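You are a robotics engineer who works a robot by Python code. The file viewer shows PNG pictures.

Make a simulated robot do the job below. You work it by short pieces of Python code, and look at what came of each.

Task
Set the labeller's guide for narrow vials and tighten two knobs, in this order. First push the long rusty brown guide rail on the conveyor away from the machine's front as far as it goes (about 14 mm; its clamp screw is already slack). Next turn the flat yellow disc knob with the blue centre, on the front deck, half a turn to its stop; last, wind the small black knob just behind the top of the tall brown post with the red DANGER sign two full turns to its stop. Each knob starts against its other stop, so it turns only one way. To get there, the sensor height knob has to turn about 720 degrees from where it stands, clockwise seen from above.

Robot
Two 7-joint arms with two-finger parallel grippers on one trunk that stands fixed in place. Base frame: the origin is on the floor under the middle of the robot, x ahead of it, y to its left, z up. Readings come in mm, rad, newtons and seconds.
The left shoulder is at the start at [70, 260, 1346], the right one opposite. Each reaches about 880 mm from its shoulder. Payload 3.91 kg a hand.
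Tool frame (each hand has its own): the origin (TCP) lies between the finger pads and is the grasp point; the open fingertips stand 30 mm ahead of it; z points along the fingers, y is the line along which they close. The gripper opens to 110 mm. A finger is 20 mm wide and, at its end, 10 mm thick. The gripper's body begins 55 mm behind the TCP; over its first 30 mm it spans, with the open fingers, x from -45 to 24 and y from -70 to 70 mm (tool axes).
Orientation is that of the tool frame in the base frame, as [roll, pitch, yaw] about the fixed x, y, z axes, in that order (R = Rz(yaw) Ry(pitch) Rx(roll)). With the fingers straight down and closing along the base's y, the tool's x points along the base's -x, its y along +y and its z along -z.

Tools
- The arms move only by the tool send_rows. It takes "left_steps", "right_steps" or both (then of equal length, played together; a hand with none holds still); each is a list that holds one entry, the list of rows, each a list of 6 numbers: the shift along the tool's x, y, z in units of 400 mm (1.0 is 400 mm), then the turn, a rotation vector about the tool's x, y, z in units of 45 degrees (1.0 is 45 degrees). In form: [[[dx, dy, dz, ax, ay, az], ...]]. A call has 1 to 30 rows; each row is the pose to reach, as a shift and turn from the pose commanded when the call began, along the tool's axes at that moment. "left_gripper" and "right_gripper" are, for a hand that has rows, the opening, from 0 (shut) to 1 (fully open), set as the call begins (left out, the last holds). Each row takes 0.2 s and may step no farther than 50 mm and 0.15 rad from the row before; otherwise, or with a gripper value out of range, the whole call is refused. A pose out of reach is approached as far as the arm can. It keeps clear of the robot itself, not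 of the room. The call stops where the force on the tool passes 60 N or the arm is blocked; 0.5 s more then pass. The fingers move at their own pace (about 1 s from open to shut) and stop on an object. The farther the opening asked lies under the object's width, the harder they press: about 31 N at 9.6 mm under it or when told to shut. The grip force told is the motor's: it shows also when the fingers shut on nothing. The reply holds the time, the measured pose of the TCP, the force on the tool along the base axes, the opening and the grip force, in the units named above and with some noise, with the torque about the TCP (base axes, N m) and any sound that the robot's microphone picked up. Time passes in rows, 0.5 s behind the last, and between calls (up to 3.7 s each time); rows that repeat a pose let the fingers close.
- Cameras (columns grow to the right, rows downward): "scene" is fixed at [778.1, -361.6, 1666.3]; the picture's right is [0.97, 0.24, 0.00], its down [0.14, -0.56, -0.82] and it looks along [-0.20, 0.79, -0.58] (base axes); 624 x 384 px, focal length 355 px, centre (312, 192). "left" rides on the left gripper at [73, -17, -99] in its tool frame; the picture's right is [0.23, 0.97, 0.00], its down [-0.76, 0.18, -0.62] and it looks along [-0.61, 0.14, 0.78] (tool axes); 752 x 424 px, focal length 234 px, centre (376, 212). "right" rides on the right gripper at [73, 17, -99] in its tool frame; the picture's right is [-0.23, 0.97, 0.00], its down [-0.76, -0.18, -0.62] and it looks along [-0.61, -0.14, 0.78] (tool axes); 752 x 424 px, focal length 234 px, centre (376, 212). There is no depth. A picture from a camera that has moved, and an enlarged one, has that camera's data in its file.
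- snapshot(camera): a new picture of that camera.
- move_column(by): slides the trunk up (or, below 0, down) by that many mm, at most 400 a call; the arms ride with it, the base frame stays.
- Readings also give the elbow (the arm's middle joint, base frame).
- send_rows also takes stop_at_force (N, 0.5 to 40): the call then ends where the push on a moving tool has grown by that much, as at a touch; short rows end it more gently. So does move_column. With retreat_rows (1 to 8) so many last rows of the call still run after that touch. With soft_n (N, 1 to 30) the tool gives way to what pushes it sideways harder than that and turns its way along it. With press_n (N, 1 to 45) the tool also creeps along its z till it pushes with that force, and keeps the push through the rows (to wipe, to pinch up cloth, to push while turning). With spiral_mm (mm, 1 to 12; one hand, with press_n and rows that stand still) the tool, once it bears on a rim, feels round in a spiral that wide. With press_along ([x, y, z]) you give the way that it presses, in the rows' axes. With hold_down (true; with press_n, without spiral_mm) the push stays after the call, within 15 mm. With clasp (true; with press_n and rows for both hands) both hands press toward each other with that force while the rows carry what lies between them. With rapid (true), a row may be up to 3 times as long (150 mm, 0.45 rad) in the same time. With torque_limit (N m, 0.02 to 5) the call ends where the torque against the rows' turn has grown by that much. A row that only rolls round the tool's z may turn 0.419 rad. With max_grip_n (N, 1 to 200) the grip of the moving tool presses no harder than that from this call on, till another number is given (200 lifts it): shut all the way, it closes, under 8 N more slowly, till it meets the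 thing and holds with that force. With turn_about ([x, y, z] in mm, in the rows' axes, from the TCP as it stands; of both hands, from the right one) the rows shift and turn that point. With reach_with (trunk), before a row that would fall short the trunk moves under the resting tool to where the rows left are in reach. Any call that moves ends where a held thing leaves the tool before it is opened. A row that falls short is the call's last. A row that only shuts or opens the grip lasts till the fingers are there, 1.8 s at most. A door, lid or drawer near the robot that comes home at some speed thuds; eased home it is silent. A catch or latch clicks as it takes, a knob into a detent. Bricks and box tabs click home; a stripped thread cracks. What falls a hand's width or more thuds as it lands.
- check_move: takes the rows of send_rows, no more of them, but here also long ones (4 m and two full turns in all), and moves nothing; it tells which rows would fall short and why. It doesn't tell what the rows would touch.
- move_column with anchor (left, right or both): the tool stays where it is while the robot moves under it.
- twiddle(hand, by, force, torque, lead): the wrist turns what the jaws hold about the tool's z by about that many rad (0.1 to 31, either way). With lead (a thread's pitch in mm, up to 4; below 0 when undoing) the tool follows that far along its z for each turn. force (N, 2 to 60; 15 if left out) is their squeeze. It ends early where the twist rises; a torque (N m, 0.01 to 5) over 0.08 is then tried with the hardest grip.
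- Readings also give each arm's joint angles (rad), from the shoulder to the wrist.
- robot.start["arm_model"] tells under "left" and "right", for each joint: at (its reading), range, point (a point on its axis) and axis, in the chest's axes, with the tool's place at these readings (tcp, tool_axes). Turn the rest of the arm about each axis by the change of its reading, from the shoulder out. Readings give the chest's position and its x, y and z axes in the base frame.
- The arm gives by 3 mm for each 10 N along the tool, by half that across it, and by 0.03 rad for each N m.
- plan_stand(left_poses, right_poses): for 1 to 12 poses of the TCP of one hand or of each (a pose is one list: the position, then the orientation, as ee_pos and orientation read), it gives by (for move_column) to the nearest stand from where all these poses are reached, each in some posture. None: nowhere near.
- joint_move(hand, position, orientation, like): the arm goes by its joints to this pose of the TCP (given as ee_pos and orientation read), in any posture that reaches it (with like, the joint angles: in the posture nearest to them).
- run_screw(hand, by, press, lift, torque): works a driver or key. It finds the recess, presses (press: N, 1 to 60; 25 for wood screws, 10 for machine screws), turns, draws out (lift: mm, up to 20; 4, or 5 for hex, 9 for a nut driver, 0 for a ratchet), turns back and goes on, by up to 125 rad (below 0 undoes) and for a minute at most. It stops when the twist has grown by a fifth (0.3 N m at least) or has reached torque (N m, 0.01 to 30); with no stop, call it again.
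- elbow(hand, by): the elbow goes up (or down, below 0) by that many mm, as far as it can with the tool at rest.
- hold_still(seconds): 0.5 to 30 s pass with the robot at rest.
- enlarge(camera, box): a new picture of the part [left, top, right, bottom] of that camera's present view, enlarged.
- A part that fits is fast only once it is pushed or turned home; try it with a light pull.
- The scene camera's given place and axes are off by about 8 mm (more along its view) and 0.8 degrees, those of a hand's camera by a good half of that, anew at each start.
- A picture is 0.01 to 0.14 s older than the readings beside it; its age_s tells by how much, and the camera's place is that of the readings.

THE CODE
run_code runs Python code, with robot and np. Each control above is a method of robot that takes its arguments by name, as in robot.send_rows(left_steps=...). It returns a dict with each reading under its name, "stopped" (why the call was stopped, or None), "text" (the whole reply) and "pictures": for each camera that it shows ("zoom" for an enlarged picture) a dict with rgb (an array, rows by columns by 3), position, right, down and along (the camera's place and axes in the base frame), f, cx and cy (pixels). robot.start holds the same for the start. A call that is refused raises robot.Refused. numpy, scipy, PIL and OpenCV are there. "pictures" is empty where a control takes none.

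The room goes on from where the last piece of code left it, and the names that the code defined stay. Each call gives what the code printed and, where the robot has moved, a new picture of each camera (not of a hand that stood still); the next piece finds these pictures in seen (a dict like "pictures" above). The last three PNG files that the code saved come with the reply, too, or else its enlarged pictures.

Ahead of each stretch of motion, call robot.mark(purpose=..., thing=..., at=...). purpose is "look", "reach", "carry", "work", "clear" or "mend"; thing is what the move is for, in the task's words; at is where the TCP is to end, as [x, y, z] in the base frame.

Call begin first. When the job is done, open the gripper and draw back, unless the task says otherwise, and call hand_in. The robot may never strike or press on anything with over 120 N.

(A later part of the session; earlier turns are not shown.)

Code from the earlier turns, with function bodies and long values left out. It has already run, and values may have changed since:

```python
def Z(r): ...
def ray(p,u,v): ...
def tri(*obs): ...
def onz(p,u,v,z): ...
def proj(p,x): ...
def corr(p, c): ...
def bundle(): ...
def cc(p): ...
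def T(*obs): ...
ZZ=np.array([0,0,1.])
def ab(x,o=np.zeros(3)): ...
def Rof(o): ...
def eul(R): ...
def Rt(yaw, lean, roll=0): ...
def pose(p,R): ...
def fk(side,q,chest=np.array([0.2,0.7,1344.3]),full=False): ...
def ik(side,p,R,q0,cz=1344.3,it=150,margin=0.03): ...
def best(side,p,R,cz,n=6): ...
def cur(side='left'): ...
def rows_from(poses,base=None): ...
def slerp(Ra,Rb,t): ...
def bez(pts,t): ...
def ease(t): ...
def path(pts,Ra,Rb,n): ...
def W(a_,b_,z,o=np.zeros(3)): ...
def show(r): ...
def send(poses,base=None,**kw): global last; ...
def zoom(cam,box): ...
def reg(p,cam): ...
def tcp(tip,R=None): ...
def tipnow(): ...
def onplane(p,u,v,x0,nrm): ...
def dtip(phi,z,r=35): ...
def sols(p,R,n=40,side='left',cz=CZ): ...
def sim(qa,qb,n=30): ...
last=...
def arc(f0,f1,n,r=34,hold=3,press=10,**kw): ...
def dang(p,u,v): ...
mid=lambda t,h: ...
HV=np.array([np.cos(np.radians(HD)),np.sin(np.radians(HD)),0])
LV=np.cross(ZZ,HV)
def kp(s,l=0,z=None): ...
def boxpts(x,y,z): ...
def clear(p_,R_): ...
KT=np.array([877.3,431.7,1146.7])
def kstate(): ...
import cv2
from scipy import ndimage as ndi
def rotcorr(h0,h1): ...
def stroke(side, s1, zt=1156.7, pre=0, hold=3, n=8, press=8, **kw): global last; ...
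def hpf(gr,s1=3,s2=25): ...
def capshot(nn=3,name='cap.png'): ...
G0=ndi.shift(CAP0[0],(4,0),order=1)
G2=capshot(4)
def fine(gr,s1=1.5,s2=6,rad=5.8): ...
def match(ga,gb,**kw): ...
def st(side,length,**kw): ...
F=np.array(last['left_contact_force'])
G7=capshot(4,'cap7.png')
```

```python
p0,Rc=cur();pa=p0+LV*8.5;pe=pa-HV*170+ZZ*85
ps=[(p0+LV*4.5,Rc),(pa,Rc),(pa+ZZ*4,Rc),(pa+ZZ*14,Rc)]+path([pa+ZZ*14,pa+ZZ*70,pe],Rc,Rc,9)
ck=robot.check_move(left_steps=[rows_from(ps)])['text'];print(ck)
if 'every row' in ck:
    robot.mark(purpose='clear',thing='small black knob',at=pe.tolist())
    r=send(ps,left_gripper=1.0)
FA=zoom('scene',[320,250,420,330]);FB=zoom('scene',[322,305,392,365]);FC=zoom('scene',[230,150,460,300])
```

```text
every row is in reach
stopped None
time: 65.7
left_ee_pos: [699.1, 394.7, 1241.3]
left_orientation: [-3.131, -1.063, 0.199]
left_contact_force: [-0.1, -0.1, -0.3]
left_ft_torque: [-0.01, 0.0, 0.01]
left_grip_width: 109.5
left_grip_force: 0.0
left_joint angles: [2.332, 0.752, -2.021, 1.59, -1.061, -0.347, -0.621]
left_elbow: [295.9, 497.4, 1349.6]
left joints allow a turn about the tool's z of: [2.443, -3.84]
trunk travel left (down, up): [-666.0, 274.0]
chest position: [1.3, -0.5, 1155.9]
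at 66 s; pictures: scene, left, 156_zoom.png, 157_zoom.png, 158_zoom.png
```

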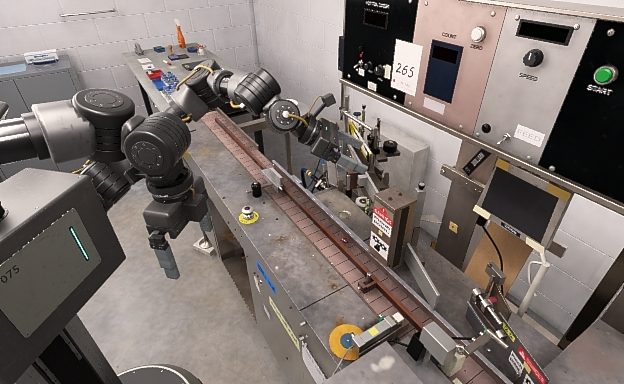

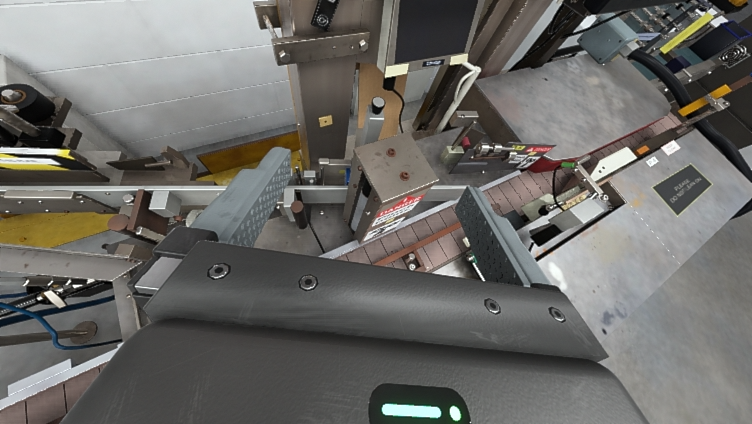

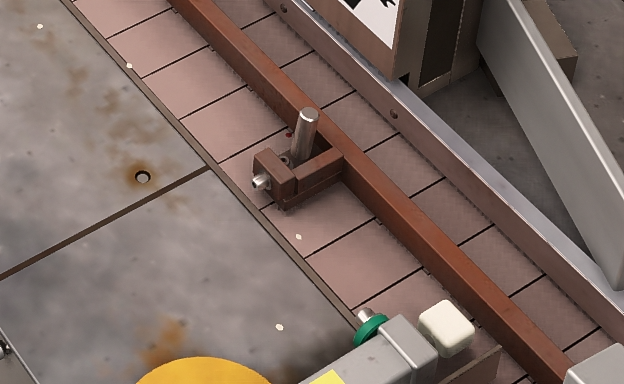

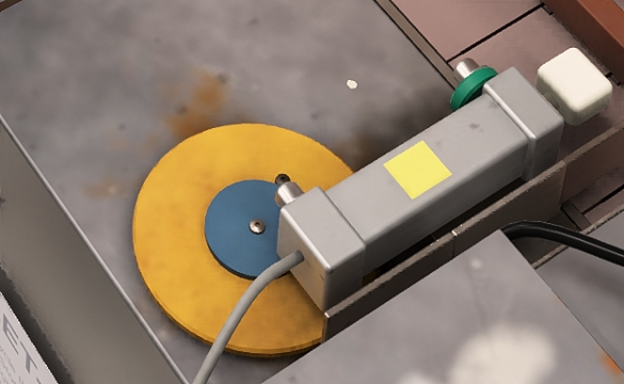

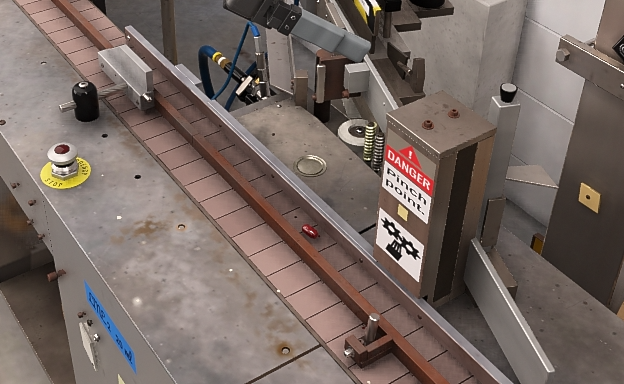

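```python
KT0=KT.copy();pz=zoom('left',[358,92,398,114]);rd=pz['rgb'][...,0].astype(float)
u,v=proj(cc(pz),KT);print(u,v)
G8=capshot(10,'cap8.png')
def phase(gr):
    pol=cv2.warpPolar(gr.astype('f4'),(200,720),(240,240),200,cv2.WARP_POLAR_LINEAR+cv2.INTER_LINEAR)
    rr=np.clip((pol[:,122:156]-20)/(pol[:,112:120].mean(1,keepdims=True)-20),0,1).sum(1)
    th=np.arange(720)/2;w=np.clip(np.cos(np.radians(th-285)),0,1);rr=rr-ndi.gaussian_filter1d(rr,16,mode='wrap')
    return {k:(round(abs(z),1),round(-np.degrees(np.angle(z))/k,1)) for k in (20,24) for z in [(rr*w*np.exp(-1j*k*np.radians(th))).sum()]}
for nm,g in (('start',G0),('at stop',G7),('released',G8)): print(nm,phase(g))
```

```text
384.9680172151144 221.36972580972315
cap offset along 2.9 left 0.1, r 7.20 turn cw [(19, 0.45), (188, 0.01), (156, -0.06)] [(12, 0.19), (188, 0.13), (358, 0.11)]
start {20: (np.float64(6.4), np.float64(1.7)), 24: (np.float64(53.7), np.float64(-3.1))}
at stop {20: (np.float64(5.5), np.float64(2.3)), 24: (np.float64(56.5), np.float64(-3.0))}
released {20: (np.float64(8.5), np.float64(-2.4)), 24: (np.float64(44.6), np.float64(-3.5))}
at 66 s; pictures: cap8.png
```

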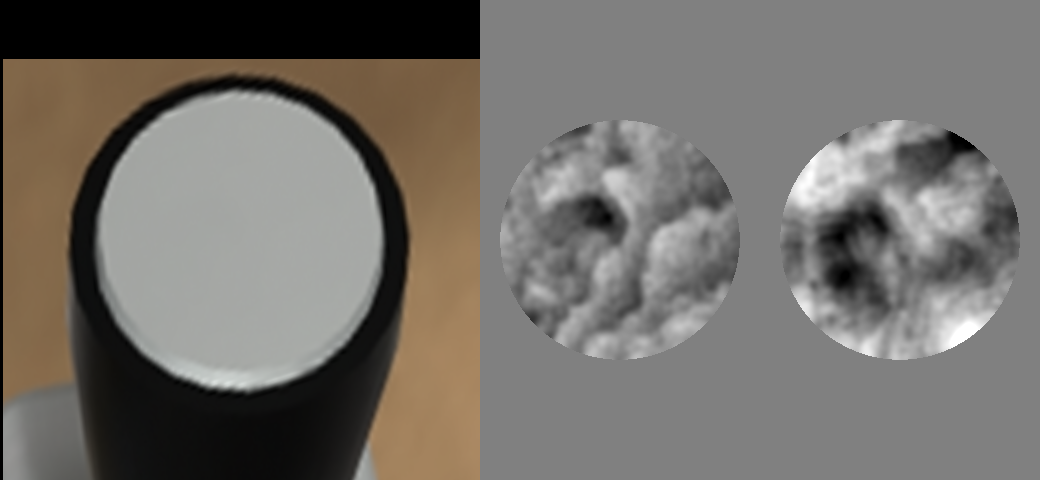

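Request:
hand_in()

```text
Handed in.
```

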